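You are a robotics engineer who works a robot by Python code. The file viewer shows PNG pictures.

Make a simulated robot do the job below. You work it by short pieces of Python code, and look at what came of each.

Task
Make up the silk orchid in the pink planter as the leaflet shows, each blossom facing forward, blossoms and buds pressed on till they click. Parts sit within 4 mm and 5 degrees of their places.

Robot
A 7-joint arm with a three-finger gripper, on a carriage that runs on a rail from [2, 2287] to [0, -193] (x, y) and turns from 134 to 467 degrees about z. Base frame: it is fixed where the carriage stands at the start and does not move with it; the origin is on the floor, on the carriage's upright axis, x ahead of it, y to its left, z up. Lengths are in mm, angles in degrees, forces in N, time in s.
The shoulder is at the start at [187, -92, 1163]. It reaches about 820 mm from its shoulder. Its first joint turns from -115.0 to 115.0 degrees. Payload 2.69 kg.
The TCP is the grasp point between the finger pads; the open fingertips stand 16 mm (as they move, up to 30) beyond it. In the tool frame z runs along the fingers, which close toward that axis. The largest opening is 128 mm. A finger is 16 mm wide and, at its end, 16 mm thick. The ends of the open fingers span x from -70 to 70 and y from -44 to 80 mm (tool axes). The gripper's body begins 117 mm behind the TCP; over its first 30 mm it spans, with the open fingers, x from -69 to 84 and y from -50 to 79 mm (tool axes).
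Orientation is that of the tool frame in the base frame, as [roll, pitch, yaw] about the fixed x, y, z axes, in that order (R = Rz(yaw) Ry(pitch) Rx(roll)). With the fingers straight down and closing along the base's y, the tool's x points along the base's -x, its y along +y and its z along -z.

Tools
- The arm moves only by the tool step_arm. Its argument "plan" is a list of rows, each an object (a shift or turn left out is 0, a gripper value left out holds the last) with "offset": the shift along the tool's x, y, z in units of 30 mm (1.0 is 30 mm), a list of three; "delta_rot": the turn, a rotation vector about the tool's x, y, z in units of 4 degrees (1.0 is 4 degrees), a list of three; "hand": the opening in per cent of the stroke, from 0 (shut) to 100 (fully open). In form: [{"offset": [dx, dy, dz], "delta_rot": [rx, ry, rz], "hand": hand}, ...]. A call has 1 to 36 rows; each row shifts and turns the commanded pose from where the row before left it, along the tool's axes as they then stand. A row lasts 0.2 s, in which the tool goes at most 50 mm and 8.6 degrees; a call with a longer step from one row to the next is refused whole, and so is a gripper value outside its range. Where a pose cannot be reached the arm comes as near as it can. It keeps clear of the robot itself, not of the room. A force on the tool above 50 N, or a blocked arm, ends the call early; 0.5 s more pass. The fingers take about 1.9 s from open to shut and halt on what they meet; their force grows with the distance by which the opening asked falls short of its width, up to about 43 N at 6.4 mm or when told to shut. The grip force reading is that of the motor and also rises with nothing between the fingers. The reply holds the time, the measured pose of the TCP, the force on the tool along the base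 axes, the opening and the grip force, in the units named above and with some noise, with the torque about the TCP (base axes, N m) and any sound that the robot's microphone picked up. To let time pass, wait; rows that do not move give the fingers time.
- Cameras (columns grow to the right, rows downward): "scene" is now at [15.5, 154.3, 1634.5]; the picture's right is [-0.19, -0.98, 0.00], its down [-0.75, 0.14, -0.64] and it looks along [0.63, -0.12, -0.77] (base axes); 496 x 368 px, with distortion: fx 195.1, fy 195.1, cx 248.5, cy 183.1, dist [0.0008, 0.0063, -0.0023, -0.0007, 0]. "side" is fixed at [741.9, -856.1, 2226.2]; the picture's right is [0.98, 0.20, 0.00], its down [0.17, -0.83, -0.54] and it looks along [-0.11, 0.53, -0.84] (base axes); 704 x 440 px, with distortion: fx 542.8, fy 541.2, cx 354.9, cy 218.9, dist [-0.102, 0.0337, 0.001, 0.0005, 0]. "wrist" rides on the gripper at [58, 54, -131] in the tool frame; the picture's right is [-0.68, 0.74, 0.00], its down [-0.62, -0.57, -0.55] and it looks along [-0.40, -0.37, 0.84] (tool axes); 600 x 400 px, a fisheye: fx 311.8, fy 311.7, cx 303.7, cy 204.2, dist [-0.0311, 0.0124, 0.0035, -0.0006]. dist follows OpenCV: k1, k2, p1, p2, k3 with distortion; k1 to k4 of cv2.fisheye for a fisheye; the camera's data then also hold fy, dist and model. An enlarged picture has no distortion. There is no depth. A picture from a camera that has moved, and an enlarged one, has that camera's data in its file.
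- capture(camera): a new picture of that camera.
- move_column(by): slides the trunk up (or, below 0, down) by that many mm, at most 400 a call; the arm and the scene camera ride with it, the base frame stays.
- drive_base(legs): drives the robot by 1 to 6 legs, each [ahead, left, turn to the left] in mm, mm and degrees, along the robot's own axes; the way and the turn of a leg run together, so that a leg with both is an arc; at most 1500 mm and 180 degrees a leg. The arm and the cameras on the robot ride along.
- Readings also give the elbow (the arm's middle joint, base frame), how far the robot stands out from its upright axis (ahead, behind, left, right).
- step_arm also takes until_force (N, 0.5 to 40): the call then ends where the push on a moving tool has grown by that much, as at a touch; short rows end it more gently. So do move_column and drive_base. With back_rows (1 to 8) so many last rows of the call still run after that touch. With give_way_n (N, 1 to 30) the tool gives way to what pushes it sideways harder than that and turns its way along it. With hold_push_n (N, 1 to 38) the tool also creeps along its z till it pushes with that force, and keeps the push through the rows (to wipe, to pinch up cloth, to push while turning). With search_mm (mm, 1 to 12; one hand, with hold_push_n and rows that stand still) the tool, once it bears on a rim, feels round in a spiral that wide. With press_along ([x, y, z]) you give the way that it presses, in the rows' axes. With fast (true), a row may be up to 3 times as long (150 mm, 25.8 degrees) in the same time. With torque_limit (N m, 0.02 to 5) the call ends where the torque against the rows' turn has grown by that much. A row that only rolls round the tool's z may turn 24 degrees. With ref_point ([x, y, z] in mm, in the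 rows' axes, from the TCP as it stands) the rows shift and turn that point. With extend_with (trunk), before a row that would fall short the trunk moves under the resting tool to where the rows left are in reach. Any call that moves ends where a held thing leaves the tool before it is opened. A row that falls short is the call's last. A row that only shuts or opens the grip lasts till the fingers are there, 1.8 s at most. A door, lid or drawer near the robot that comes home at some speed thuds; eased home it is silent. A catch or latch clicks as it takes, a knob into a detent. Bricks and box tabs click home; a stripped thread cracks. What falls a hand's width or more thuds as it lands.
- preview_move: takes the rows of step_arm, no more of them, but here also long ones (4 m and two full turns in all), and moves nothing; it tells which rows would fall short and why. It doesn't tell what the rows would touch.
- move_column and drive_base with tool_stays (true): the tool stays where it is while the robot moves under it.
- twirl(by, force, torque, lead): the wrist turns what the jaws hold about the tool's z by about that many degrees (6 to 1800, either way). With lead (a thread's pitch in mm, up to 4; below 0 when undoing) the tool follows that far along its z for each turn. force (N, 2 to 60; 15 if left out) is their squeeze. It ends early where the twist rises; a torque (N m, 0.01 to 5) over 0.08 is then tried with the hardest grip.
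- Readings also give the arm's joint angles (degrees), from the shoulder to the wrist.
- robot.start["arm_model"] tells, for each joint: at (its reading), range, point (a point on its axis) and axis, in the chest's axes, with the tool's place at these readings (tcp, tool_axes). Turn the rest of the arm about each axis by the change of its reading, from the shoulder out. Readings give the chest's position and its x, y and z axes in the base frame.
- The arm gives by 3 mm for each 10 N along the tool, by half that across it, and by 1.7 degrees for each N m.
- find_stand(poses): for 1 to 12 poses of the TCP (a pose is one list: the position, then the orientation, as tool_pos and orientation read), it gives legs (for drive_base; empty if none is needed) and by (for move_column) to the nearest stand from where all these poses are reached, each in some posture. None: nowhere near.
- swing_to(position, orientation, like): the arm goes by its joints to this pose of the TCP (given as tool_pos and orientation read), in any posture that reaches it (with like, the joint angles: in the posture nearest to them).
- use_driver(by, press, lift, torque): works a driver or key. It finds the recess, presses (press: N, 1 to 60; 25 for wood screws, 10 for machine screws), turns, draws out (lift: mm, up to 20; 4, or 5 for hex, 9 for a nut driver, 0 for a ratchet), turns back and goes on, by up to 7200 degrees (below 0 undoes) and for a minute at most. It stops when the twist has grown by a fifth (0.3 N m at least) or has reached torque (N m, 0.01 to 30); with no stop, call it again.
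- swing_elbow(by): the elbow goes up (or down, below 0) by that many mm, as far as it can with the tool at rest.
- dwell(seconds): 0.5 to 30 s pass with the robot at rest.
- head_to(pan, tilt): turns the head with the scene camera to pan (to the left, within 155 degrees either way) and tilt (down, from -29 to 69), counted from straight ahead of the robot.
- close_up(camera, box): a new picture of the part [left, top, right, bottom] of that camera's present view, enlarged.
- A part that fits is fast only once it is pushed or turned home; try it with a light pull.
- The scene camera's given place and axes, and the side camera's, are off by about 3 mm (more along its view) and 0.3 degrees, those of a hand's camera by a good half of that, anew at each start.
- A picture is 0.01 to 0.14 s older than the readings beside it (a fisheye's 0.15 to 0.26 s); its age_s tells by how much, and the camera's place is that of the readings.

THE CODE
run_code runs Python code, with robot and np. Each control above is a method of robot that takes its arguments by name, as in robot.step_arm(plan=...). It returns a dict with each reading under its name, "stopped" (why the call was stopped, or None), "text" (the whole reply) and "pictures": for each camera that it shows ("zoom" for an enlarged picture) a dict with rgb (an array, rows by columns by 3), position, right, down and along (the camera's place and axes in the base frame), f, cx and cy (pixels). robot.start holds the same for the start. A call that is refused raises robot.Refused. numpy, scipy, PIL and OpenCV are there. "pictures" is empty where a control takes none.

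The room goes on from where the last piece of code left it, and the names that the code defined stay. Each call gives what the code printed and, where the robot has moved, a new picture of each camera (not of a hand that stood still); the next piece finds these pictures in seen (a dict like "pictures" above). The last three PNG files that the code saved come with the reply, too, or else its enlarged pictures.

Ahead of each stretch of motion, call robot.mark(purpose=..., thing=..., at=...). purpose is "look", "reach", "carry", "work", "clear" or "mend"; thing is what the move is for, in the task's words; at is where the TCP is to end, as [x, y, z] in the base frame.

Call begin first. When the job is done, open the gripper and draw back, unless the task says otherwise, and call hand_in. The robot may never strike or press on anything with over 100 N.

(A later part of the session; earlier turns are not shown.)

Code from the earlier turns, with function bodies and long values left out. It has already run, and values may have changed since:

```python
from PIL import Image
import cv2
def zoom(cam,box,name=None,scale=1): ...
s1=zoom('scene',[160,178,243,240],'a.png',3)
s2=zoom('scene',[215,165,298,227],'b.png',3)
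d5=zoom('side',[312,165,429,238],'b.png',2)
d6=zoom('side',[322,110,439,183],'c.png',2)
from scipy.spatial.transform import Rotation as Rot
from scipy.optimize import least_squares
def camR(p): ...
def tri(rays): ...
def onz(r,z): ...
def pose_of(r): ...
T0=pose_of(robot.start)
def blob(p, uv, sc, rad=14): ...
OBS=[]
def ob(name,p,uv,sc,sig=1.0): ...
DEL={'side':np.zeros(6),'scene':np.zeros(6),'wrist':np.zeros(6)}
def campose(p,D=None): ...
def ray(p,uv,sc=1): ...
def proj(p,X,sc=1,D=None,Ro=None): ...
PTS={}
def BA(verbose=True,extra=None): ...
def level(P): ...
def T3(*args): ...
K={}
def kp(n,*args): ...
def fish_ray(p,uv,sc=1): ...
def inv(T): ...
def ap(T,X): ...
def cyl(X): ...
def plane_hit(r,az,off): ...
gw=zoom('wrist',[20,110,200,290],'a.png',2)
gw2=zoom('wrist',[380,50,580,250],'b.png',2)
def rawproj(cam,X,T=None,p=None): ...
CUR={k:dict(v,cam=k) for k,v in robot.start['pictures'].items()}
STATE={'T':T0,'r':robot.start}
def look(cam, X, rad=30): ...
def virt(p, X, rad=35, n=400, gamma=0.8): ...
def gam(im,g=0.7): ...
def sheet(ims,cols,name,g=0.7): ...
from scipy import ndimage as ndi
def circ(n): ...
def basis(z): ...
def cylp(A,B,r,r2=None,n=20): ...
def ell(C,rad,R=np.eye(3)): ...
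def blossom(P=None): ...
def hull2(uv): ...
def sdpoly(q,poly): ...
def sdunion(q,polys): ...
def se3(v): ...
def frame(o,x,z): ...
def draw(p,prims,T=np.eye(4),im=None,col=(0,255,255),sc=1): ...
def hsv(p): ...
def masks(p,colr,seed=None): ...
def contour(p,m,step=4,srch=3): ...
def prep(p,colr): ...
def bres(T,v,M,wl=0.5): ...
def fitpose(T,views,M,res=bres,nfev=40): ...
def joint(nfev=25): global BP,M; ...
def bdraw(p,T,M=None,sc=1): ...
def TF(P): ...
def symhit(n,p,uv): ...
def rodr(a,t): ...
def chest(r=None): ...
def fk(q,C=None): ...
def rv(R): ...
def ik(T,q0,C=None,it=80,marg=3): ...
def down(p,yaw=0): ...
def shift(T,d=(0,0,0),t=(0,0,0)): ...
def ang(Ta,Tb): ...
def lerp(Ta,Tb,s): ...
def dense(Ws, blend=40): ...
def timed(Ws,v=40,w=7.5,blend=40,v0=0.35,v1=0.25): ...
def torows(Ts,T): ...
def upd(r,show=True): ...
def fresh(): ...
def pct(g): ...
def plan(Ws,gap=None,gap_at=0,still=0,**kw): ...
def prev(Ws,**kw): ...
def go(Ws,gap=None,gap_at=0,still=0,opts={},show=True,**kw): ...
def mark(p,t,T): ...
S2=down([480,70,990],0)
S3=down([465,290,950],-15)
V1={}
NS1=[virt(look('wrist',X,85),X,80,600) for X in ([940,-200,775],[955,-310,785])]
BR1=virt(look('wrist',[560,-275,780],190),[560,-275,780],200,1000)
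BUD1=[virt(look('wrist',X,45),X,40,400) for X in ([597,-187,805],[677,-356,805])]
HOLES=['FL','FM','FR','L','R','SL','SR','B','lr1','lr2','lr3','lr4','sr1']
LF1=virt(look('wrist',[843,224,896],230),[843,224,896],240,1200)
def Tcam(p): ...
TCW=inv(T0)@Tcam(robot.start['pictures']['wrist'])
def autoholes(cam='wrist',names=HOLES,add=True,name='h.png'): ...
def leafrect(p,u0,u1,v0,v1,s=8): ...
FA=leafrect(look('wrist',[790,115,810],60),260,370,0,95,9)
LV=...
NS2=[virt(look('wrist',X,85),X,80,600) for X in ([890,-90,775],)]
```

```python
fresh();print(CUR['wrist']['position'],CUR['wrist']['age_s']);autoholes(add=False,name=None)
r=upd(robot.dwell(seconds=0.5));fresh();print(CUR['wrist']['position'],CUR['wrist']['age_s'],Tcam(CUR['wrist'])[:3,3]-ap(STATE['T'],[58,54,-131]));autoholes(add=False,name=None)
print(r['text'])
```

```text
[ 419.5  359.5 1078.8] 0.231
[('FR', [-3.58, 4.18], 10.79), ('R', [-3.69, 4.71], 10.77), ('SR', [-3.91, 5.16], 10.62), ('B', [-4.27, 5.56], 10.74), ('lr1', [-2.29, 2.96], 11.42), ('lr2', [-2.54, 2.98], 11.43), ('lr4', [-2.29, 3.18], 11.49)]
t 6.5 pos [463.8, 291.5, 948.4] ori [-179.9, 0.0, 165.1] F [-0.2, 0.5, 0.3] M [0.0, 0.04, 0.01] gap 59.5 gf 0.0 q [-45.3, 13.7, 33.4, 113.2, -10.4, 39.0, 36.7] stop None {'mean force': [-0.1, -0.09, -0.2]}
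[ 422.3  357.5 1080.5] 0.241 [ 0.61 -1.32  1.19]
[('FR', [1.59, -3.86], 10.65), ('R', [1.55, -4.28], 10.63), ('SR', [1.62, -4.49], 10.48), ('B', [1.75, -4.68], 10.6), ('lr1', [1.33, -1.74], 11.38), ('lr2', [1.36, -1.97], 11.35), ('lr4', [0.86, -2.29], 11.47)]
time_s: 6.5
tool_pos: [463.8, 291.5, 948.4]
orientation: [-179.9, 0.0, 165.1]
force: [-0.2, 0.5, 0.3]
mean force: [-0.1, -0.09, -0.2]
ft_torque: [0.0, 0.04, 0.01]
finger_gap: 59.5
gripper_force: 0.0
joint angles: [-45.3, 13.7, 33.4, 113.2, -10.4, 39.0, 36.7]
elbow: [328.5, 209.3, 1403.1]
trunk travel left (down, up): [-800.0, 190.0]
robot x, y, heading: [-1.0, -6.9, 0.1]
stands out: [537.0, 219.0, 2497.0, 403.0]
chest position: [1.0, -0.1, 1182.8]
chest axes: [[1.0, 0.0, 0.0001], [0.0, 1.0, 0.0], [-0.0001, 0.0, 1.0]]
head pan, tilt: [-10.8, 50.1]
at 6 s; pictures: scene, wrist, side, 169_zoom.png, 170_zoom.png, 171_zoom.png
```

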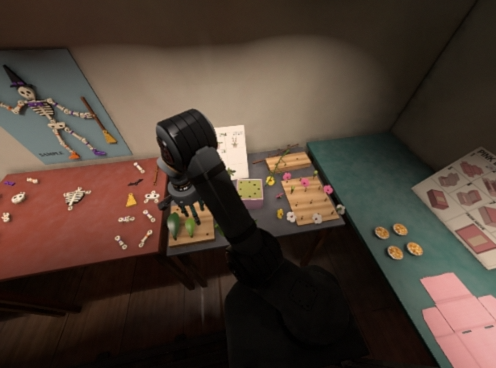

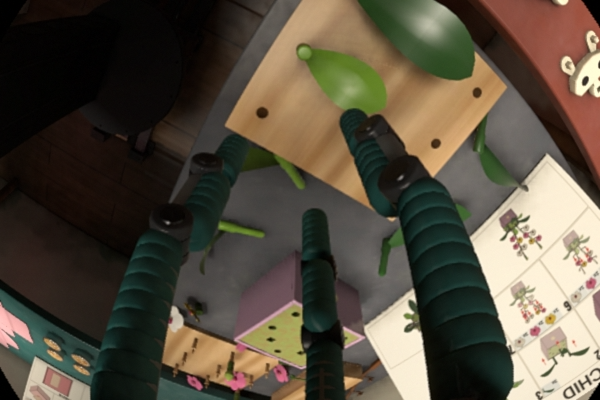

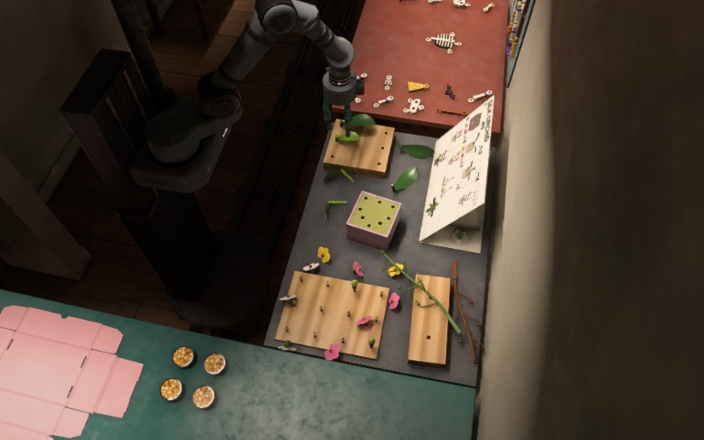

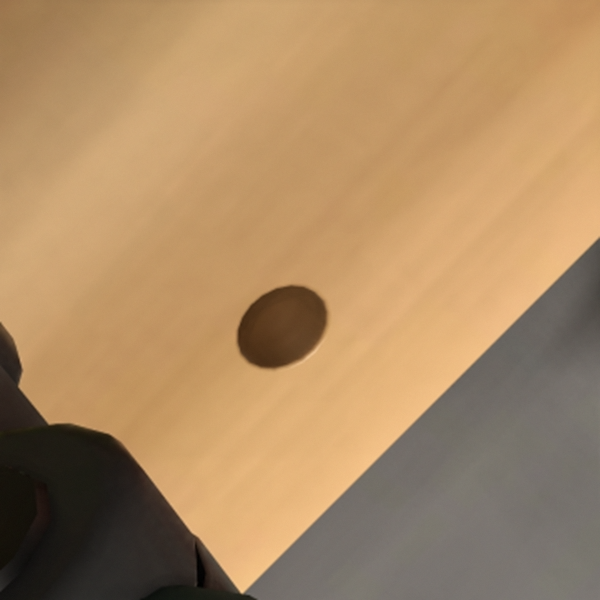

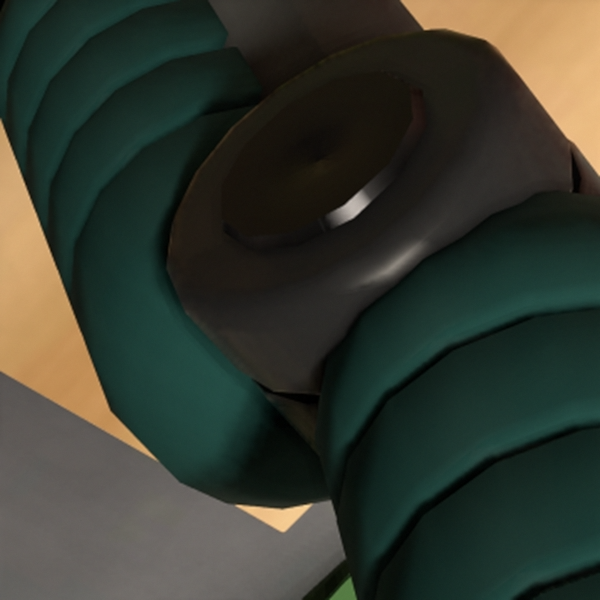

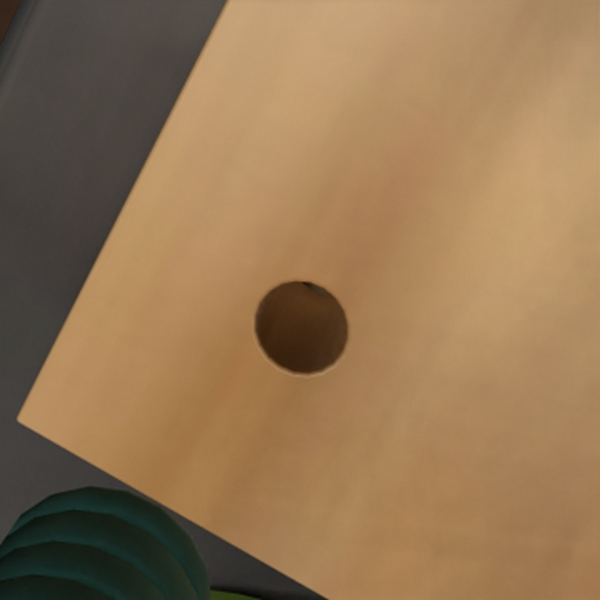

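```python
def tiny(): Image.fromarray(np.zeros((8,8,3),np.uint8)).save('z.png')
STN={}   # per-stop corrections of the wrist camera
def skey(p): return tuple(np.round(p['position'],1))
LOOSE={skey(V1['P1']),skey(LV['c'][0]),skey(LV['B'][0])}
autoholes(name=None)
LV['B'].append(virt(look('wrist',[680,240,785],95),[680,240,785],90,700));LV['C'].append(virt(look('wrist',[700,380,785],95),[700,380,785],90,700))
LV['a']=[virt(look('wrist',[470,337,828],65),[470,337,828],60,700)]
def campose(p,D=None,SC=None):
    D=D or DEL;R=p.get('_R')
    if R is None: R=p['_R']=camR(p)
    o=np.array(p['position'],float); d=D[p['cam']]
    if p['cam']=='wrist':
        d=d+(SC if SC is not None else STN).get(skey(p),0);Rt=p['T'][:3,:3]
        return Rt@cv2.Rodrigues(np.radians(d[3:]))[0]@Rt.T@R, o+Rt@d[:3]
    Rm=p.get('Rm',R)
    return Rm@cv2.Rodrigues(np.radians(d[3:]))[0]@Rm.T@R, o+Rm@d[:3]
def BA(verbose=True,extra=level,tight=(.2,.02)):
    cnt={}
    for o in OBS: cnt[o[0]]=cnt.get(o[0],0)+1
    names=sorted(k for k in cnt if cnt[k]>1);obs=[o for o in OBS if o[0] in names]
    X0=np.array([PTS[k] if k in PTS else tri([ray(p,uv) for n,p,uv,s in obs if n==k])[0] for k in names]);idx={k:i for i,k in enumerate(names)}
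    st=sorted({skey(o[1]) for o in obs if o[1]['cam']=='wrist'});ns=len(st)
    sg=np.array([[3]*3+[.5]*3 if k in LOOSE else [tight[0]]*3+[tight[1]]*3 for k in st])
    R0=np.array([camR(o[1]) for o in obs]);O0=np.array([o[1]['position'] for o in obs],float)
    Rm=np.array([o[1]['T'][:3,:3] if o[1]['cam']=='wrist' else o[1].get('Rm',camR(o[1])) for o in obs])
    ci=np.array([['side','scene','wrist'].index(o[1]['cam']) for o in obs]);si=np.array([st.index(skey(o[1])) if o[1]['cam']=='wrist' else ns for o in obs])
    ff=np.array([o[1]['f'] for o in obs]);cc=np.array([[o[1]['cx'],o[1]['cy']] for o in obs]);uv=np.array([o[2] for o in obs]);sig=np.array([o[3] for o in obs]);pi=np.array([idx[o[0]] for o in obs])
    def f(x):
        Dv=x[:18].reshape(3,6);Sv=np.r_[x[18:18+6*ns].reshape(ns,6),np.zeros((1,6))];X=x[18+6*ns:].reshape(-1,3);d=Dv[ci]+Sv[si]
        R=Rm@Rot.from_rotvec(np.radians(d[:,3:])).as_matrix()@Rm.transpose(0,2,1)@R0;o=O0+np.einsum('nij,nj->ni',Rm,d[:,:3])
        c=np.einsum('ni,nij->nj',X[pi]-o,R);e=(c[:,:2]/c[:,2:]*ff[:,None]+cc-uv)/sig[:,None]
        return np.concatenate([e.ravel(),x[:6]/[3,3,6,.3,.3,.3],x[6:12]/[3,3,6,.3,.3,.3],x[12:18]/[1.8,1.8,2.5,.18,.18,.18],(Sv[:-1]/sg).ravel(),extra({k:X[i] for k,i in idx.items()})])
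    s=least_squares(f,np.r_[DEL['side'],DEL['scene'],DEL['wrist'],np.concatenate([STN.get(k,np.zeros(6)) for k in st]),X0.ravel()],loss='soft_l1',f_scale=2,x_scale='jac')
    DEL['side']=s.x[:6];DEL['scene']=s.x[6:12];DEL['wrist']=s.x[12:18]
    for i,k in enumerate(st): STN[k]=s.x[18+6*i:24+6*i]
    for k,i in idx.items(): PTS[k]=s.x[18+6*ns:].reshape(-1,3)[i]
    if verbose:
        cov=np.linalg.inv(s.jac.T@s.jac);sd=np.sqrt(np.diag(cov))
        print(DEL,'sd wrist',sd[12:18],'rms',np.sqrt(np.mean(s.fun[:2*len(obs)]**2)))
        for k in st: print('  stop',[float(v) for v in k],STN[k])
        e=np.linalg.norm(s.fun[:2*len(obs)].reshape(-1,2),axis=1)
        print('out',[(obs[i][0],obs[i][1]['cam'],round(e[i],1)) for i in np.where(e>3)[0]])
BA()
for k,v in PTS.items(): print(k,v)
sheet([LV['B'][1]['rgb'],LV['C'][1]['rgb'],LV['a'][0]['rgb']],3,'b.png')
```

```text
[('FR', [1.59, -3.86], 10.65), ('R', [1.55, -4.28], 10.63), ('SR', [1.62, -4.49], 10.48), ('B', [1.75, -4.68], 10.6), ('lr1', [1.33, -1.74], 11.38), ('lr2', [1.36, -1.97], 11.35), ('lr4', [0.86, -2.3], 11.46)]
{'side': array([-2.65, -1.08,  2.21,  0.17,  0.02,  0.21]), 'scene': array([ 0.71, -1.27,  3.58, -0.13, -0.16, -0.08]), 'wrist': array([-0.39, -0.55,  0.18, -0.01, -0.05,  0.21])} sd wrist [1.58 1.47 2.05 0.05 0.08 0.06] rms 0.2600486495574397
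  stop [228.7, -233.5, 1276.5] [-0.03 -0.02 -0.03  0.   -0.01  0.01]
  stop [348.8, -115.1, 1170.1] [-1.81  0.4  -1.15  0.19  0.13 -0.08]
  stop [419.5, 359.5, 1078.8] [-2.88 -2.87 -0.87  0.26 -0.24 -0.07]
  stop [421.1, 123.6, 1122.7] [-0.15  2.09 -0.42  0.22  0.1  -0.03]
  stop [422.3, 357.5, 1080.5] [ 0.04  0.01  0.05 -0.    0.   -0.  ]
out []
B [609.22  -8.92 852.05]
FL [668.09  71.75 852.04]
FM [625.24  81.4  852.04]
FR [581.67  87.1  852.05]
L [662.41  28.22 852.04]
R [572.05  44.27 852.06]
SL [640.2    5.84 852.04]
SR [585.21  15.61 852.04]
brc1 [ 412.58 -380.74  775.07]
brc2 [ 700.96 -381.53  775.08]
brc3 [ 700.7  -163.75  775.08]
lr1 [593.5  405.38 804.24]
lr2 [593.26 335.66 804.23]
lr3 [593.04 265.84 804.24]
lr4 [433.7  266.48 804.24]
sr1 [ 831.27 -302.99  803.98]
src1 [ 885.26 -369.49  803.96]
src2 [ 786.14 -375.44  803.96]
at 6 s; pictures: none, as the robot has not moved
```

```python
kp('A_top',(s1,(261,1050),3),(d6,(235,139),2));kp('A_tip',(s1,(268,605),3),(d6,(643,170),2))
TCW[:3,3]=[58.3,54.1,-131.2]
SAMP=[(STATE['T'].copy(),Tcam(CUR['wrist']))]
def settle_pose():
    p=robot.capture(camera='wrist')['pictures']['wrist'];Tr=pose_of(STATE['r']);SAMP.append((Tr,Tcam(p)))
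    STATE['T']=Tcam(p)@inv(TCW);CUR['wrist']=dict(p,cam='wrist',T=STATE['T'])
    for c in ('scene','side'): CUR[c]=dict(robot.capture(camera=c)['pictures'][c],cam=c)
def go(Ws,gap=None,gap_at=0,still=3,opts={},show=True,**kw):
    rows=plan(Ws,gap,gap_at,still,**kw);tiny()
    while rows:
        n=len(rows) if len(rows)<=36 else min(36,(len(rows)+1)//2)
        r=upd(robot.step_arm(plan=rows[:n],**opts),show);rows=rows[n:]
        if r['stopped']: print('STOPPED',r['text']);break
    settle_pose()
    if show: print('   cam-pose',STATE['T'][:3,3],'err',STATE['T'][:3,3]-Ws[-1][:3,3],np.degrees(rv(STATE['T'][:3,:3]@Ws[-1][:3,:3].T)))
    return r
STATE['T']=Tcam(CUR['wrist'])@inv(TCW);print(STATE['T'][:3,3])
S4=down([K['A_top'][0],K['A_top'][1],K['A_top'][2]+55],-30)
go([shift(S4,[0,-10,25]),S4],gap=26)
autoholes(name=None)
FG1=virt(look('wrist',ap(STATE['T'],[0,0,20]),60),ap(STATE['T'],[0,0,25]),60,1000)
sheet([FG1['rgb']],1,'a.png')
```

```text
A_top [435.42 404.81 830.26] [0.92, 0.92]
A_tip [555.16 405.13 843.07] [0.23, 0.23]
[464.55 289.62 949.56]
t 8.5 pos [436.5, 407.5, 882.7] ori [-180.0, 0.2, 149.9] F [0.2, -0.6, 0.2] M [0.01, -0.01, -0.04] gap 25.6 gf 0.0 q [-55.6, 11.4, 50.1, 97.0, -10.3, 38.1, 64.9] stop None {'mean force': [0.07, -0.08, -0.39], "joints allow a turn about the tool's z of": [120.0, -240.0]}
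   cam-pose [435.06 407.41 883.02] err [-0.35  2.6  -2.24] [-0.13 -0.35 -0.2 ]
[('FM', [-3.23, 6.1], 10.72), ('lr1', [-2.06, 3.4], 11.31), ('lr2', [-2.16, 3.91], 11.32), ('lr4', [-1.07, 4.7], 11.41)]
at 9 s; pictures: scene, wrist, side, z.png, a.png
```

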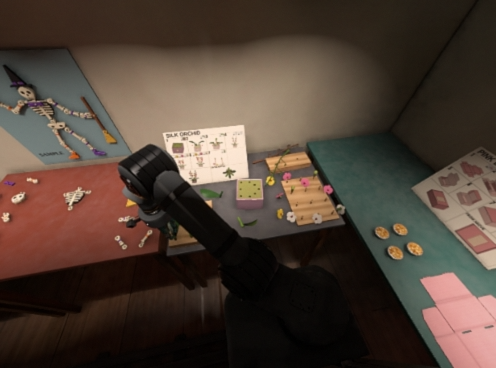

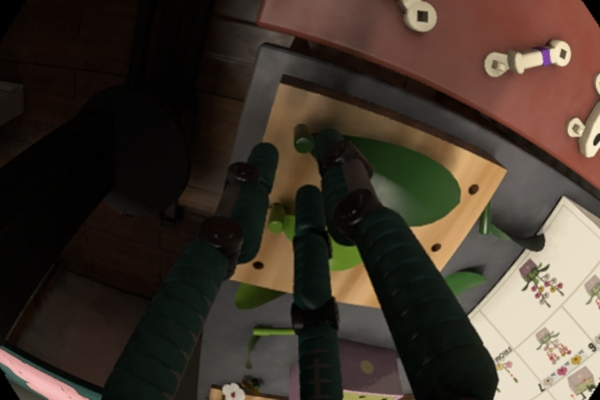

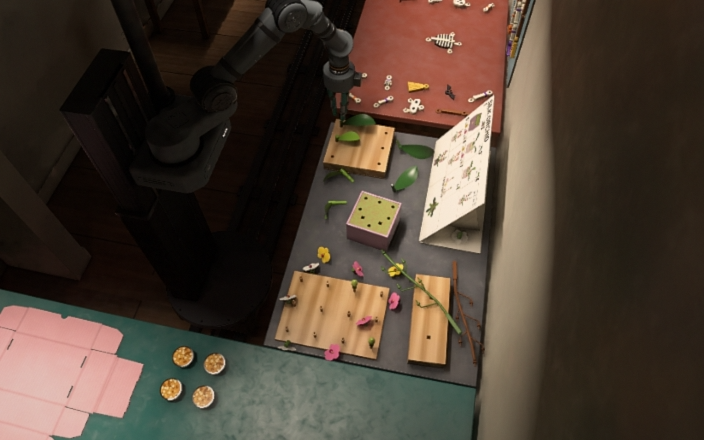

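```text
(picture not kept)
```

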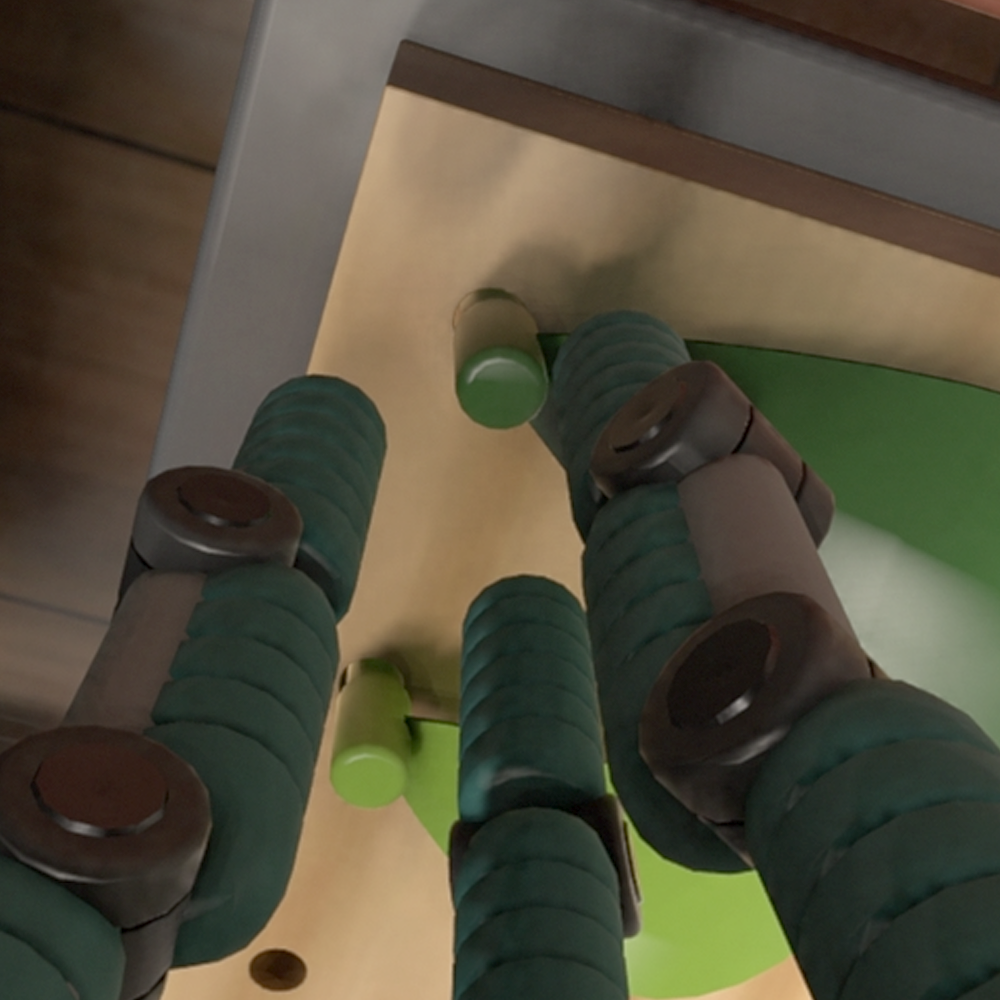

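```python
for i in range(6):
    r=upd(robot.dwell(seconds=0.5),False);settle_pose()
    print(r['time_s'],r['tool_pos'],r['orientation'],r['joint angles'],'cam',STATE['T'][:3,3],np.degrees(rv(STATE['T'][:3,:3]@S4[:3,:3].T)))
    autoholes(names=['FM','lr1','lr2','lr4'],add=False,name=None)
tiny()
```

```text
9.0 [436.6, 407.2, 882.8] [-180.0, 0.2, 149.9] [-55.6, 11.4, 50.1, 97.0, -10.3, 38.1, 64.9] cam [435.15 407.21 883.12] [-0.14 -0.34 -0.2 ]
[('FM', [-3.67, 6.48], 10.72), ('lr1', [-2.39, 3.35], 11.3), ('lr2', [-2.49, 3.94], 11.32), ('lr4', [-1.2, 4.83], 11.4)]
9.5 [436.6, 407.3, 882.7] [-180.0, 0.2, 149.9] [-55.6, 11.4, 50.1, 97.0, -10.3, 38.1, 64.9] cam [435.25 407.21 883.12] [-0.14 -0.34 -0.19]
[('FM', [-3.66, 6.67], 10.71), ('lr1', [-2.34, 3.39], 11.29), ('lr2', [-2.44, 4.0], 11.32), ('lr4', [-1.09, 4.9], 11.41)]
10.0 [436.6, 407.3, 882.7] [-180.0, 0.2, 149.9] [-55.6, 11.4, 50.1, 97.0, -10.3, 38.1, 64.9] cam [435.25 407.21 883.12] [-0.14 -0.34 -0.19]
[('FM', [-3.63, 6.64], 10.71), ('lr1', [-2.32, 3.39], 11.29), ('lr2', [-2.42, 3.99], 11.32), ('lr4', [-1.09, 4.89], 11.41)]
10.6 [436.6, 407.3, 882.7] [-180.0, 0.2, 149.9] [-55.6, 11.4, 50.1, 97.0, -10.3, 38.1, 64.9] cam [435.25 407.21 883.12] [-0.14 -0.34 -0.19]
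[('FM', [-3.65, 6.65], 10.71), ('lr1', [-2.33, 3.38], 11.29), ('lr2', [-2.43, 3.99], 11.31), ('lr4', [-1.09, 4.89], 11.4)]
11.1 [436.6, 407.3, 882.7] [-180.0, 0.2, 149.9] [-55.6, 11.4, 50.1, 97.0, -10.3, 38.1, 64.9] cam [435.25 407.21 883.12] [-0.14 -0.34 -0.19]
[('FM', [-3.66, 6.66], 10.71), ('lr1', [-2.33, 3.38], 11.29), ('lr2', [-2.44, 3.99], 11.32), ('lr4', [-1.1, 4.89], 11.41)]
11.6 [436.6, 407.3, 882.7] [-180.0, 0.2, 149.9] [-55.6, 11.4, 50.1, 97.0, -10.3, 38.1, 64.9] cam [435.25 407.21 883.12] [-0.14 -0.34 -0.19]
[('FM', [-3.64, 6.64], 10.72), ('lr1', [-2.32, 3.38], 11.29), ('lr2', [-2.42, 3.98], 11.32), ('lr4', [-1.08, 4.88], 11.41)]
at 12 s; pictures: scene, wrist, side, z.png
```

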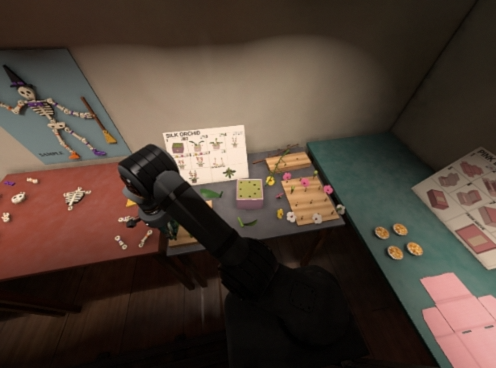

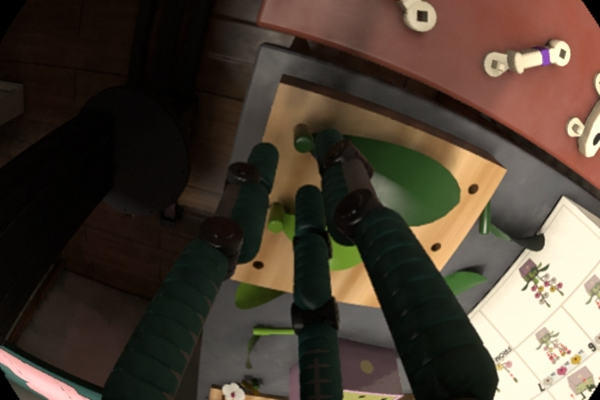

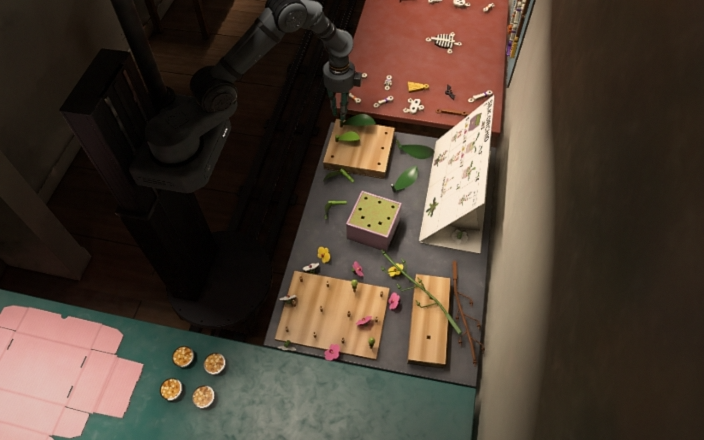

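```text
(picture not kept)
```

```python
LOOSE.add(skey(LV['a'][0]))
k_old=skey(FG1);LOOSE.add(k_old)
autoholes(name=None)
def level(P):
    r=[]
    for grp in (['FL','FM','FR','L','R','SL','SR','B'],['lr1','lr2','lr3','lr4'],['sr1','src1','src2'],['brc1','brc2','brc3']):
        z=np.array([P[k][2] for k in grp]); r+=list((z-z.mean())/0.1)
    return np.array(r)
BA()
for k,v in PTS.items(): print(k,v)
print(np.linalg.norm(PTS['lr1']-PTS['lr3']),np.linalg.norm(PTS['lr4']-PTS['lr3']),np.linalg.norm(PTS['L']-PTS['R']),np.linalg.norm(PTS['FM']-PTS['B']))
for Tr,Tc in SAMP[:3]+[(T0,Tcam(robot.start['pictures']['wrist']))]:
    E=inv(Tr)@Tc@inv(TCW);print(E[:3,3],np.degrees(rv(E[:3,:3])), (inv(Tr)@Tc)[:3,3])
FG1=virt(look('wrist',ap(STATE['T'],[0,0,20]),60),ap(STATE['T'],[0,0,25]),60,1000)
def finger(gap,az,tip=29.5):
    r=gap/2+8;u=np.array([np.cos(np.radians(az)),np.sin(np.radians(az)),0]);z=np.array([0,0,1.]);w=np.cross(z,u)
    return [np.r_[cylp(u*r+z*(tip-36),u*r+z*(tip-4),8),cylp(u*r+z*(tip-36),u*r+z*(tip),4.5)], cylp(u*(r+11)+z*(tip-41)-w*11,u*(r+11)+z*(tip-41)+w*11,7),cylp(u*(r+11)+z*(tip-83)-w*11,u*(r+11)+z*(tip-83)+w*11,7.5)]
im=draw(FG1,sum([finger(25.6,az) for az in (90,210,330)],[]),STATE['T'])
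sheet([im],1,'a.png')
```

```text
[('FM', [-3.64, 6.64], 10.72), ('lr1', [-2.32, 3.38], 11.29), ('lr2', [-2.42, 3.99], 11.32), ('lr4', [-1.08, 4.88], 11.41)]
{'side': array([-1.51, -1.44, -0.75,  0.14,  0.01,  0.1 ]), 'scene': array([ 0.09, -0.01,  2.05, -0.12, -0.22, -0.18]), 'wrist': array([-0.69, -0.38,  0.36,  0.07, -0.01,  0.09])} sd wrist [1.51 1.35 2.05 0.05 0.07 0.07] rms 0.25747397754592466
  stop [228.7, -233.5, 1276.5] [-0.   -0.02  0.   -0.   -0.    0.01]
  stop [348.8, -115.1, 1170.1] [-1.97  0.51 -0.58  0.12  0.13 -0.07]
  stop [411.1, 483.8, 1013.9] [ 0.22 -0.64  0.2  -0.06 -0.02 -0.08]
  stop [411.3, 483.6, 1014.0] [ 0.   -0.   -0.01  0.    0.   -0.  ]
  stop [419.5, 359.5, 1078.8] [-1.85 -0.75  0.39  0.23 -0.2  -0.03]
  stop [421.1, 123.6, 1122.7] [ 0.35  3.39  0.91  0.18  0.05 -0.02]
  stop [422.3, 357.5, 1080.5] [ 1.21  1.82  1.26 -0.07  0.03  0.  ]
out []
B [609.99  -7.7  849.64]
FL [668.91  73.37 849.64]
FM [625.85  82.93 849.65]
FR [582.17  88.6  849.64]
L [663.3   29.67 849.64]
R [572.6   45.59 849.65]
SL [641.05   7.17 849.64]
SR [585.85  16.85 849.63]
brc1 [ 413.52 -381.38  772.82]
brc2 [ 702.81 -381.52  772.83]
brc3 [ 702.08 -163.01  772.82]
lr1 [593.51 408.09 801.42]
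lr2 [593.4 338.1 801.4]
lr3 [593.3  268.04 801.42]
lr4 [433.37 268.32 801.42]
sr1 [ 833.36 -302.4   801.75]
src1 [ 887.67 -369.01  801.73]
src2 [ 788.24 -375.2   801.73]
140.05517309176633 159.93643587267343 92.08335387864327 92.016148936965
[-1.21 -1.63 -1.16] [ 0.16 -0.01  0.04] [  57.08   52.88 -132.19]
[ 1.19 -0.8  -0.33] [-0.06 -0.17  0.1 ] [  59.78   53.27 -131.41]
[ 1.26 -0.72 -0.32] [-0.05 -0.16  0.1 ] [  59.83   53.36 -131.41]
[ 1.3   1.03 -0.4 ] [0. 0. 0.] [  59.6    55.13 -131.6 ]
at 12 s; pictures: a.png
```

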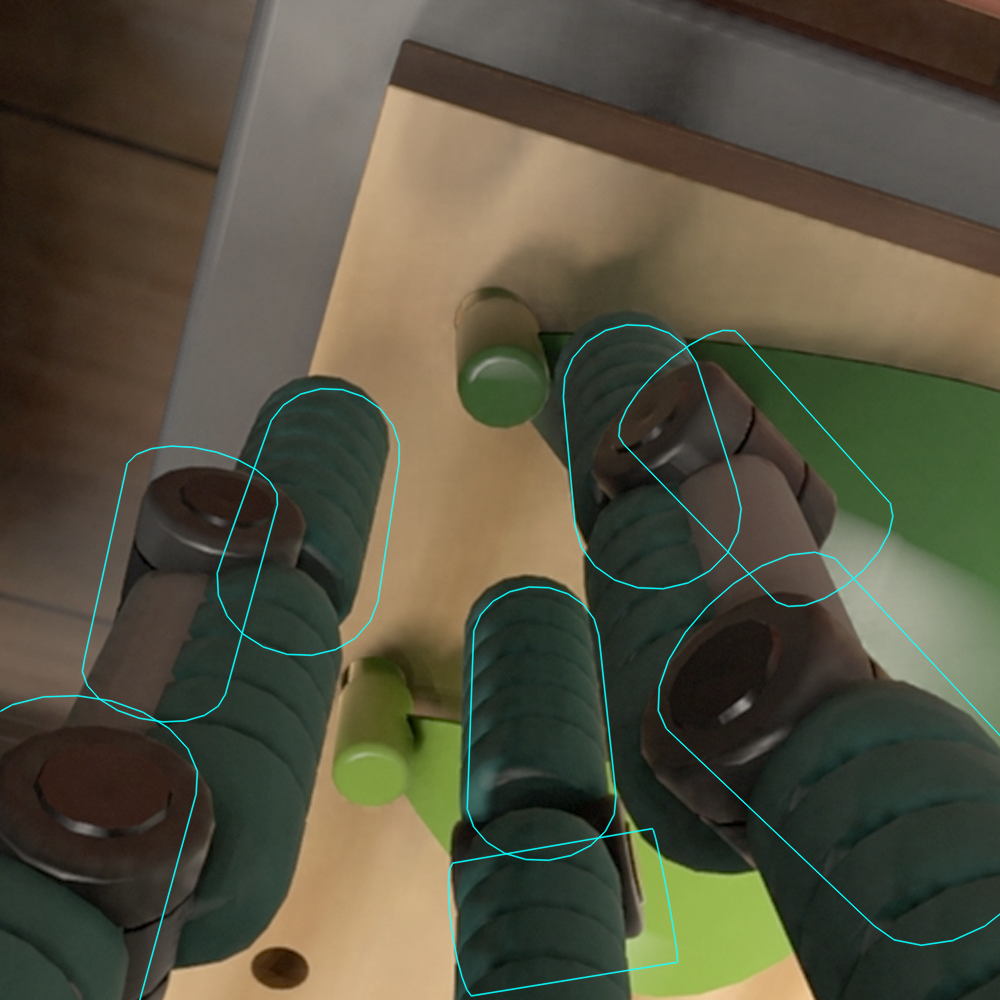

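```python
def fmask(p):
    h=hsv(p);m=(h[...,0]>128)&(h[...,0]<195)&(h[...,1]>.15)
    return ndi.binary_closing(ndi.binary_opening(m,iterations=2),iterations=2)
FP=dict(rho=8.,dr=0.,er=5.,tx=0.,ty=0.,tz=0.,rx=0.,ry=0.,rz=0.,tip26=29.5,tip128=16.,lean26=0.,lean128=0.,dr128=0.)
def distal(gap,az,P,key):
    r=gap/2+8+P['dr' if key=='26' else 'dr128'];u=np.array([np.cos(np.radians(az)),np.sin(np.radians(az)),0]);z=np.array([0,0,1.])-u*np.radians(P['lean'+key]);tip=u*r+np.array([0,0,P['tip'+key]])
    out=[cylp(tip-z*30,tip-z*P['er'],P['rho'],n=32)]
    for t in np.radians([20,40,60,90]): out.append(cylp(tip-z*30,tip-z*P['er']*(1-np.sin(t)),P['rho']-P['er']*(1-np.cos(t)),n=32)[32:])
    return np.concatenate(out)
FV=[]
def Tt(p): return Tcam({'position':p['position'],'right':p.get('Rm',camR(p))[:,0],'down':p.get('Rm',camR(p))[:,1],'along':p.get('Rm',camR(p))[:,2]})@inv(TCW)
def fproj(p,X,P):
    T=Tt(p)@se3([P['tx'],P['ty'],P['tz'],P['rx'],P['ry'],P['rz']]);return proj(p,ap(T,X),Ro=(camR(p),np.array(p['position'],float)))
for p,gap,key,azs in [(FG1,25.6,'26',(90,210,330)),(gw,127.8,'128',(330,)),(gw2,127.8,'128',(90,)),(BUD1[1],127.8,'128',(210,))]:
    q=contour(p,fmask(p),3)
    for az in azs:
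        X=distal(gap,az,FP,key);h=hull2(fproj(p,X,FP));mm=170/p['f'];sd=sdpoly(q,h)*mm
        u=np.array([np.cos(np.radians(az)),np.sin(np.radians(az)),0])*(gap/2+8);a_,b_=fproj(p,np.array([u+[0,0,FP['tip'+key]-(24 if az==210 else 14)],u+[0,0,FP['tip'+key]]]),FP)
        ok=(np.abs(sd)<2.5)&((q-a_)@(b_-a_)>0);FV.append((p,gap,az,key,q[ok],mm))
fk_=list(FP);F0=dict(FP);sg=dict(rho=.3,dr=.5,er=3,tx=2,ty=2,tz=2,rx=.2,ry=.2,rz=.3,tip26=.7,tip128=.5,lean26=2,lean128=2,dr128=.5)
def ff(x):
    P=dict(zip(fk_,x));return np.concatenate([sdpoly(q,hull2(fproj(p,distal(gap,az,P,key),P)))*mm/.25 for p,gap,az,key,q,mm in FV]+[[(P[k]-F0[k])/sg[k]*3 for k in fk_]])
s=least_squares(ff,[FP[k] for k in fk_],loss='soft_l1',x_scale='jac');FP=dict(zip(fk_,s.x));print({k:round(float(v),2) for k,v in FP.items()},np.median(np.abs(s.fun))*.25)
im=FG1['rgb'].copy()
for p,gap,az,key,q,mm in FV[:3]:
    cv2.polylines(im,[np.round(hull2(fproj(p,distal(gap,az,FP,key),FP))).astype(np.int32)],True,(0,255,255))
    for x in q: cv2.circle(im,tuple(np.round(x).astype(int)),1,(255,0,0))
sheet([im[250:900,150:800]],1,'a.png')
```

```text
{'rho': 7.98, 'dr': 0.28, 'er': 3.03, 'tx': 0.42, 'ty': -0.38, 'tz': 0.15, 'rx': -0.06, 'ry': 0.3, 'rz': 0.11, 'tip26': 29.87, 'tip128': 15.89, 'lean26': -1.6, 'lean128': 2.86, 'dr128': -0.08} 0.38238507801013755
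at 12 s; pictures: a.png
```

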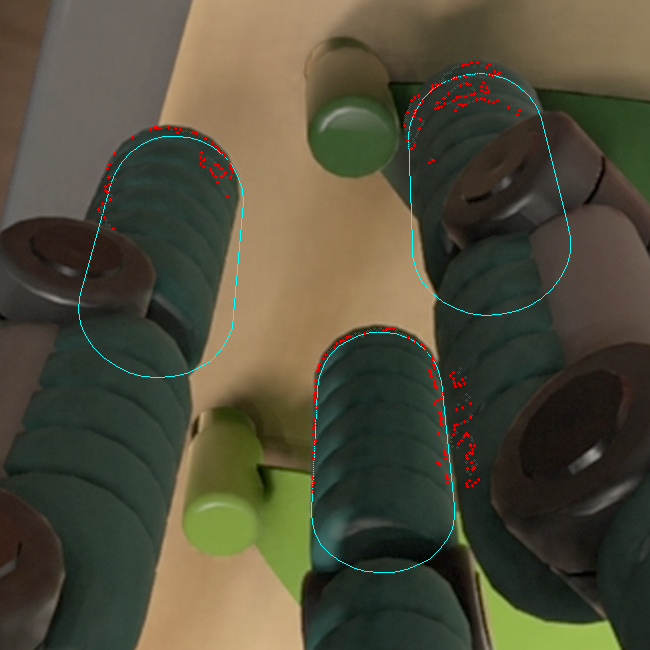

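```python
def samp_poly(h,step):
    e=np.roll(h,-1,0)-h;L=np.linalg.norm(e,axis=1);s=np.r_[0,np.cumsum(L)];t=np.arange(step/2,s[-1],step);i=np.searchsorted(s,t)-1
    q=h[i]+e[i]*((t-s[i])/L[i])[:,None];n=np.stack([e[i,1],-e[i,0]],1)/L[i,None]
    if ((h.mean(0)-q)*n).sum()>0:n=-n
    return q,n
def edges(p,q,n,rng,pol=0,thr=12,w=1.5):
    if '_g' not in p: p['_g']=cv2.GaussianBlur(np.sqrt(p['rgb'].astype(np.float32)*255),(0,0),1.0)
    im=p['_g'];t=np.arange(-rng-2,rng+2.01,.5);tn=np.stack([-n[:,1],n[:,0]],1);v=0
    for o in (-w,0,w):
        Q=q[:,None]+n[:,None]*t[None,:,None]+tn[:,None]*o
        v=v+np.stack([ndi.map_coordinates(im[...,c],[Q[...,1],Q[...,0]],order=1,mode='nearest') for c in range(3)],-1)/3
    d=v[:,6:]-v[:,:-6];tt=t[3:-3];g=np.linalg.norm(d,axis=-1)
    if pol: g=g*(d.sum(-1)*pol>0)
    i=np.clip((g*np.exp(-.5*(tt/rng/1.5)**2)).argmax(1),1,len(tt)-2);k=np.arange(len(q));a_,b_,c_=g[k,i-1],g[k,i],g[k,i+1]
    off=tt[i]+np.clip(.25*(a_-c_)/(a_-2*b_+c_-1e-9),-.5,.5);Hh,W=im.shape[:2];r=q+n*off[:,None]
    return r,(b_>thr)&(r[:,0]>3)&(r[:,1]>3)&(r[:,0]<W-4)&(r[:,1]<Hh-4)
FP=dict(F0);FP['er']=3
for rng_ in (2.2,1.2,.7):
    FV=[]
    for p,gap,key,azs in [(FG1,25.6,'26',(90,210,330)),(gw,127.8,'128',(330,)),(gw2,127.8,'128',(90,)),(BUD1[1],127.8,'128',(210,))]:
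        for az in azs:
            h=hull2(fproj(p,distal(gap,az,FP,key),FP));mm=170/p['f'];q,n=samp_poly(h,.8/mm)
            u=np.array([np.cos(np.radians(az)),np.sin(np.radians(az)),0])*(gap/2+8);a_,b_=fproj(p,np.array([u+[0,0,FP['tip'+key]-(24 if az==210 else 14)],u+[0,0,FP['tip'+key]]]),FP)
            q,ok=edges(p,q,n,rng_/mm,1,14);ok&=((q-a_)@(b_-a_)>0);FV.append((p,gap,az,key,q[ok],mm))
    s=least_squares(ff,[FP[k] for k in fk_],loss='soft_l1',x_scale='jac');FP=dict(zip(fk_,s.x));print({k:round(float(v),2) for k,v in FP.items()},np.median(np.abs(s.fun))*.25)
ims=[]
for p,gap,az,key,q,mm in FV:
    im=p['rgb'].copy();h=hull2(fproj(p,distal(gap,az,FP,key),FP));cv2.polylines(im,[np.round(h).astype(np.int32)],True,(0,255,255))
    for x in q: cv2.circle(im,tuple(np.round(x).astype(int)),1,(255,0,0))
    c=np.clip(h.mean(0),150,im.shape[0]-150).astype(int);ims.append(im[c[1]-150:c[1]+150,c[0]-150:c[0]+150])
sheet(ims,6,'a.png')
```

```text
{'rho': 7.81, 'dr': -0.07, 'er': 4.35, 'tx': 2.57, 'ty': 1.13, 'tz': -1.15, 'rx': 0.02, 'ry': 0.02, 'rz': -0.19, 'tip26': 29.88, 'tip128': 15.75, 'lean26': 1.17, 'lean128': -4.52, 'dr128': 0.46} 0.16764014939031702
{'rho': 7.92, 'dr': -0.08, 'er': 4.27, 'tx': 2.55, 'ty': 1.01, 'tz': -0.86, 'rx': 0.0, 'ry': -0.0, 'rz': -0.14, 'tip26': 29.54, 'tip128': 15.95, 'lean26': 1.38, 'lean128': -0.37, 'dr128': 0.55} 0.06323337131708075
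{'rho': 7.9, 'dr': -0.04, 'er': 4.24, 'tx': 2.55, 'ty': 1.02, 'tz': -0.81, 'rx': 0.01, 'ry': 0.01, 'rz': -0.14, 'tip26': 29.53, 'tip128': 15.95, 'lean26': 1.02, 'lean128': 1.46, 'dr128': 0.37} 0.047409189248803725
at 12 s; pictures: a.png
```

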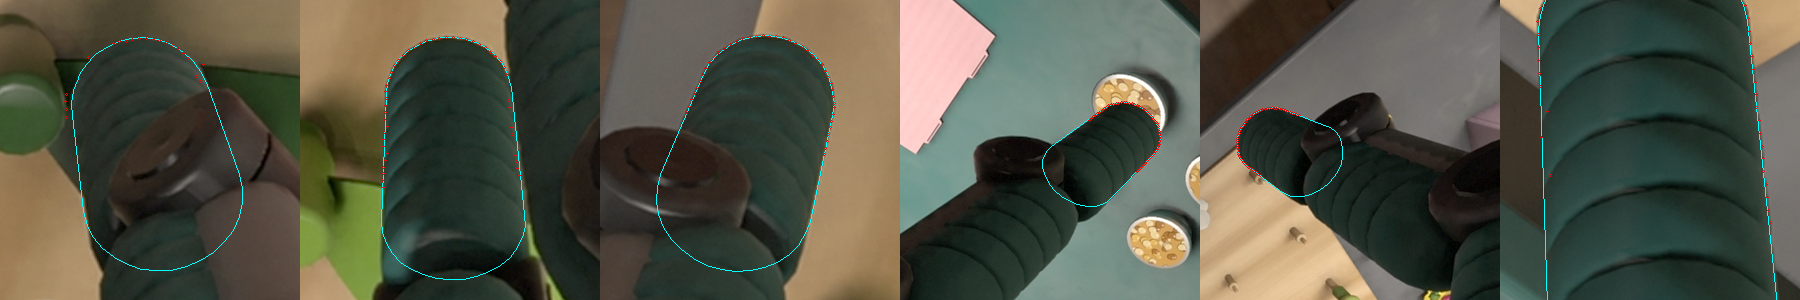

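```python
import inspect
WPRI=np.array([-2.55,-1.02,.81,0,0,.14])
src_BA='''
def BA(verbose=True,extra=level,tight=(.2,.02)):
    cnt={}
    for o in OBS: cnt[o[0]]=cnt.get(o[0],0)+1
    names=sorted(k for k in cnt if cnt[k]>1);obs=[o for o in OBS if o[0] in names]
    X0=np.array([PTS[k] if k in PTS else tri([ray(p,uv) for n,p,uv,s in obs if n==k])[0] for k in names]);idx={k:i for i,k in enumerate(names)}
    st=sorted({skey(o[1]) for o in obs if o[1]['cam']=='wrist'});ns=len(st)
    sg=np.array([[3]*3+[.5]*3 if k in LOOSE else [tight[0]]*3+[tight[1]]*3 for k in st])
    R0=np.array([camR(o[1]) for o in obs]);O0=np.array([o[1]['position'] for o in obs],float)
    Rm=np.array([o[1]['T'][:3,:3] if o[1]['cam']=='wrist' else o[1].get('Rm',camR(o[1])) for o in obs])
    ci=np.array([['side','scene','wrist'].index(o[1]['cam']) for o in obs]);si=np.array([st.index(skey(o[1])) if o[1]['cam']=='wrist' else ns for o in obs])
    ff=np.array([o[1]['f'] for o in obs]);cc=np.array([[o[1]['cx'],o[1]['cy']] for o in obs]);uv=np.array([o[2] for o in obs]);sig=np.array([o[3] for o in obs]);pi=np.array([idx[o[0]] for o in obs])
    def f(x):
        Dv=x[:18].reshape(3,6);Sv=np.r_[x[18:18+6*ns].reshape(ns,6),np.zeros((1,6))];X=x[18+6*ns:].reshape(-1,3);d=Dv[ci]+Sv[si]
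        R=Rm@Rot.from_rotvec(np.radians(d[:,3:])).as_matrix()@Rm.transpose(0,2,1)@R0;o=O0+np.einsum('nij,nj->ni',Rm,d[:,:3])
        c=np.einsum('ni,nij->nj',X[pi]-o,R);e=(c[:,:2]/c[:,2:]*ff[:,None]+cc-uv)/sig[:,None]
        return np.concatenate([e.ravel(),x[:6]/[3,3,6,.3,.3,.3],x[6:12]/[3,3,6,.3,.3,.3],(x[12:18]-WPRI)/[.4,.4,.6,.15,.15,.15],(Sv[:-1]/sg).ravel(),extra({k:X[i] for k,i in idx.items()})])
    s=least_squares(f,np.r_[DEL['side'],DEL['scene'],DEL['wrist'],np.concatenate([STN.get(k,np.zeros(6)) for k in st]),X0.ravel()],loss='soft_l1',f_scale=2,x_scale='jac')
    DEL['side']=s.x[:6];DEL['scene']=s.x[6:12];DEL['wrist']=s.x[12:18]
    for i,k in enumerate(st): STN[k]=s.x[18+6*i:24+6*i]
    for k,i in idx.items(): PTS[k]=s.x[18+6*ns:].reshape(-1,3)[i]
    if verbose:
        cov=np.linalg.inv(s.jac.T@s.jac);sd=np.sqrt(np.diag(cov))
        print(DEL,'sd wrist',sd[12:18],'rms',np.sqrt(np.mean(s.fun[:2*len(obs)]**2)))
        for k in st:
            if k not in LOOSE: print('  stop',[float(v) for v in k],STN[k])
        e=np.linalg.norm(s.fun[:2*len(obs)].reshape(-1,2),axis=1)
        print('out',[(obs[i][0],obs[i][1]['cam'],round(e[i],1)) for i in np.where(e>3)[0]])
'''
exec(src_BA);BA();print({k:PTS[k] for k in ('L','R','FM','lr4','brc1')})
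FOFF=np.array([2.55,1.02,-.81])
def tool_of(p): return shift(Tt(p),t=DEL['wrist'][:3]+FOFF)
LV['A']=[virt(look('wrist',[490,407,835],85),[490,407,835],80,800)]
for n,args in dict(A_top=((s1,(261,1050),3),(d6,(235,139),2),(FG1,(502,386),1)),A_tip=((s1,(268,605),3),(d6,(643,170),2)),a_top=((s1,(548,1000),3),(d6,(182,318),2),(FG1,(370,775),1)),a_tip=((s1,(546,712),3),(d6,(457,352),2)),
  b_top=((s1,(988,880),3),(d5,(351,63),2)),b_peg=((s1,(1086,737),3),(d5,(499,204),2)),b_tip=((s1,(1241,1017),3),(d5,(130,213),2),(LV['b'][0],(60,238),1)),c_top=((s2,(497,1095),3),(d5,(199,454),2)),c_peg=((s2,(414,933),3),(d5,(421,455),2)),c_tip=((s2,(758,967),3),(LV['c'][0],(110,430),1)),
  B_top=((s1,(1074,338),3),(d5,(993,322),2)),B_peg=((s1,(1111,238),3),(d5,(962,242),2)),B_tip=((s1,(711,196),3),(d5,(1257,8),2)),C_top=((s1,(492,394),3),(d6,(940,460),2)),C_tip=((s1,(453,115),3),(d6,(1353,510),2))).items(): kp(n,*args)
# leaf frame: origin knob top, z up, x along the blade
LP={'s':dict(rk=6,rp=5,Lk=23,Lt=26,Ls=60,xb=4,L=79.7,zb=-12,zt=3.7,h=15,h3=0,W=20,p=1.5,q=.7,w0=2.5,k=.1),
    'b':dict(rk=6,rp=5,Lk=23,Lt=26,Ls=60,xb=4,L=120,zb=-12,zt=12.8,h=20,h3=0,W=25,p=1.4,q=.7,w0=2.5,k=.1)}
def blade(P,s,v):
    w=P['W']*np.abs(np.sin(np.pi*np.clip(s,0,1)**P['p']))**P['q']+P['w0']*(1-s)
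    return np.stack([P['xb']+s*(P['L']-P['xb'])+0*v,v*w,P['zb']+s*(P['zt']-P['zb'])+4*s*(1-s)*(P['h']+P['h3']*(s-.5))+P['k']*w*np.abs(v)**P.get('kp',1)],-1)
def stalk(P): return [np.r_[cylp([0,0,-1],[0,0,-P['Lk']],P['rk']),cylp([0,0,0],[0,0,-P['Lt']],P['rk']-1,P['rp'])],np.r_[cylp([0,0,-P['Lt']+2],[0,0,-P['Ls']+2.5],P['rp']),cylp([0,0,-40],[0,0,-P['Ls']],P['rp']-2)]]
def leafmodel(P):
    s=np.linspace(.06,.99,40);return {'cur':[blade(P,s,1+0*s),blade(P,s,-1+0*s)],'con':stalk(P)}
def rapid_obs(p,T,Md,rng_mm,occ=None,thr=12,step=1.5):
    Ro=campose(p);mm=np.linalg.norm(T[:3,3]-Ro[1])/p['f'];rng=max(2,rng_mm/mm);O={'p':p,'Ro':Ro,'mm':mm,'cur':[],'con':[]}
    hs=[hull2(proj(p,ap(T,x),Ro=Ro)) for x in Md['con']]
    def free(q):
        if not occ: return np.ones(len(q),bool)
        return sdunion(q,occ)>1.0/mm
    for c in Md['cur']:
        q=proj(p,ap(T,c),Ro=Ro);t=np.gradient(q,axis=0);n=np.stack([t[:,1],-t[:,0]],1);n/=np.linalg.norm(n,axis=1,keepdims=True)+1e-9
        r,ok=edges(p,q,n,rng,0,thr);ok&=free(q)&(p['rgb'][np.clip(r[:,1].astype(int),0,p['rgb'].shape[0]-1),np.clip(r[:,0].astype(int),0,p['rgb'].shape[1]-1)].sum(1)>0);O['cur'].append((np.where(ok)[0],r[ok],n[ok]))
    for i,h in enumerate(hs):
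        q,n=samp_poly(h,step/mm)
        if len(q)==0: O['con'].append(q);continue
        ok=free(q)
        if len(hs)>1: ok&=sdunion(q,[g for j,g in enumerate(hs) if j!=i])>.5/mm
        r,ok2=edges(p,q,n,rng,0,thr);O['con'].append(r[ok&ok2])
    O['sig']=max(.12,mm*.45,{'side':.3,'scene':.45,'wrist':0}[p['cam']]);return O
def rapid_res(O,T,Md):
    p=O['p'];r=[np.zeros(0)]
    for c,(i,q,n) in zip(Md['cur'],O['cur']): r.append(((proj(p,ap(T,c[i]),Ro=O['Ro'])-q)*n).sum(1))
    for x,q in zip(Md['con'],O['con']):
        if len(q): r.append(sdpoly(q,hull2(proj(p,ap(T,x),Ro=O['Ro']))))
    return np.concatenate(r)*O['mm']/O['sig']
def rdraw(O,T,Md,sc=1,pts=True):
    p=O['p'];im=draw(p,Md['con'],T,sc=sc)
    for c in Md['cur']: cv2.polylines(im,[np.round(proj(p,ap(T,c),sc)*8).astype(np.int32)],False,(0,255,255),1,cv2.LINE_AA,3)
    if pts:
        for q in [x[1] for x in O['cur']]+O['con']:
            for x in q: cv2.circle(im,tuple(np.round((x+.5)*sc-.5).astype(int)),1,(255,0,0),-1)
    return im
def leafinit(top,peg,tip): return frame(K[top],K[tip]-K[top],K[top]-K[peg] if peg else [0,0,1])
TL={'A':leafinit('A_top',None,'A_tip'),'a':leafinit('a_top',None,'a_tip'),'b':leafinit('b_top','b_peg','b_tip'),'c':leafinit('c_top','c_peg','c_tip'),'B':leafinit('B_top','B_peg','B_tip')}
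K['C_peg']=onz(ray(d6,(898,368),2),768);TL['C']=leafinit('C_top','C_peg','C_tip');print(K['C_peg'],np.linalg.norm(K['C_peg']-K['C_top']))
def cen(n): return ap(TL[n],[55 if n.isupper() else 35,0,-10])
for n,srcs in dict(A=(s1,d6),a=(s1,d6),b=(s1,d5),c=(s2,d5),B=(s1,d5),C=(s1,d6)).items():
    LV[n]=LV[n]+[virt(p,cen(n),85 if n.isupper() else 65,400) for p in srcs]
sheet([cv2.resize(rdraw(rapid_obs(p,TL[n],leafmodel(LP['b' if n.isupper() else 's']),2),TL[n],leafmodel(LP['b' if n.isupper() else 's']),pts=False),(360,360),interpolation=cv2.INTER_AREA) for n in 'abcABC' for p in LV[n]],6,'a.png')
```

```text
{'side': array([-0.68, -1.02,  0.41,  0.12,  0.01,  0.08]), 'scene': array([ 0.78, -0.53,  4.15, -0.1 , -0.22, -0.2 ]), 'wrist': array([-2.54, -0.98,  0.81,  0.08,  0.01,  0.07])} sd wrist [0.4  0.39 0.59 0.04 0.07 0.05] rms 0.25726312447745125
  stop [228.7, -233.5, 1276.5] [ 0.02 -0.02  0.02 -0.    0.    0.  ]
  stop [411.3, 483.6, 1014.0] [-0.02  0.01 -0.03  0.   -0.   -0.  ]
out []
{'L': array([664.4 ,  28.78, 849.44]), 'R': array([573.79,  44.65, 849.44]), 'FM': array([626.98,  81.98, 849.44]), 'lr4': array([434.66, 267.07, 801.21]), 'brc1': array([ 415.05, -381.97,  772.79])}
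A_top [436.4  406.71 825.93] [1.22, 0.9, 0.53]
A_tip [556.11 406.42 840.08] [0.22, 0.22]
a_top [436.23 336.89 826.59] [0.72, 0.57, 0.35]
a_tip [515.72 336.25 831.35] [0.37, 0.37]
b_top [472.82 230.78 781.69] [0.02, 0.02]
b_peg [520.52 202.15 766.01] [0.34, 0.34]
b_tip [423.4  169.41 778.99] [0.57, 0.53, 0.05]
c_top [459.05 100.69 771.32] [0.28, 0.28]
c_peg [516.57 115.63 765.39] [0.38, 0.38]
c_tip [471.61  26.86 795.03] [0.39, 0.39]
B_top [661.51 193.01 761.77] [0.04, 0.04]
B_peg [652.53 176.18 819.58] [0.3, 0.3]
B_tip [718.02 297.13 785.72] [0.1, 0.1]
C_top [653.   361.83 787.82] [0.31, 0.31]
C_tip [772.31 377.51 776.79] [1.32, 1.32]
[634.1  410.49 768.  ] 55.83387001773485
at 12 s; pictures: none, as the robot has not moved
```

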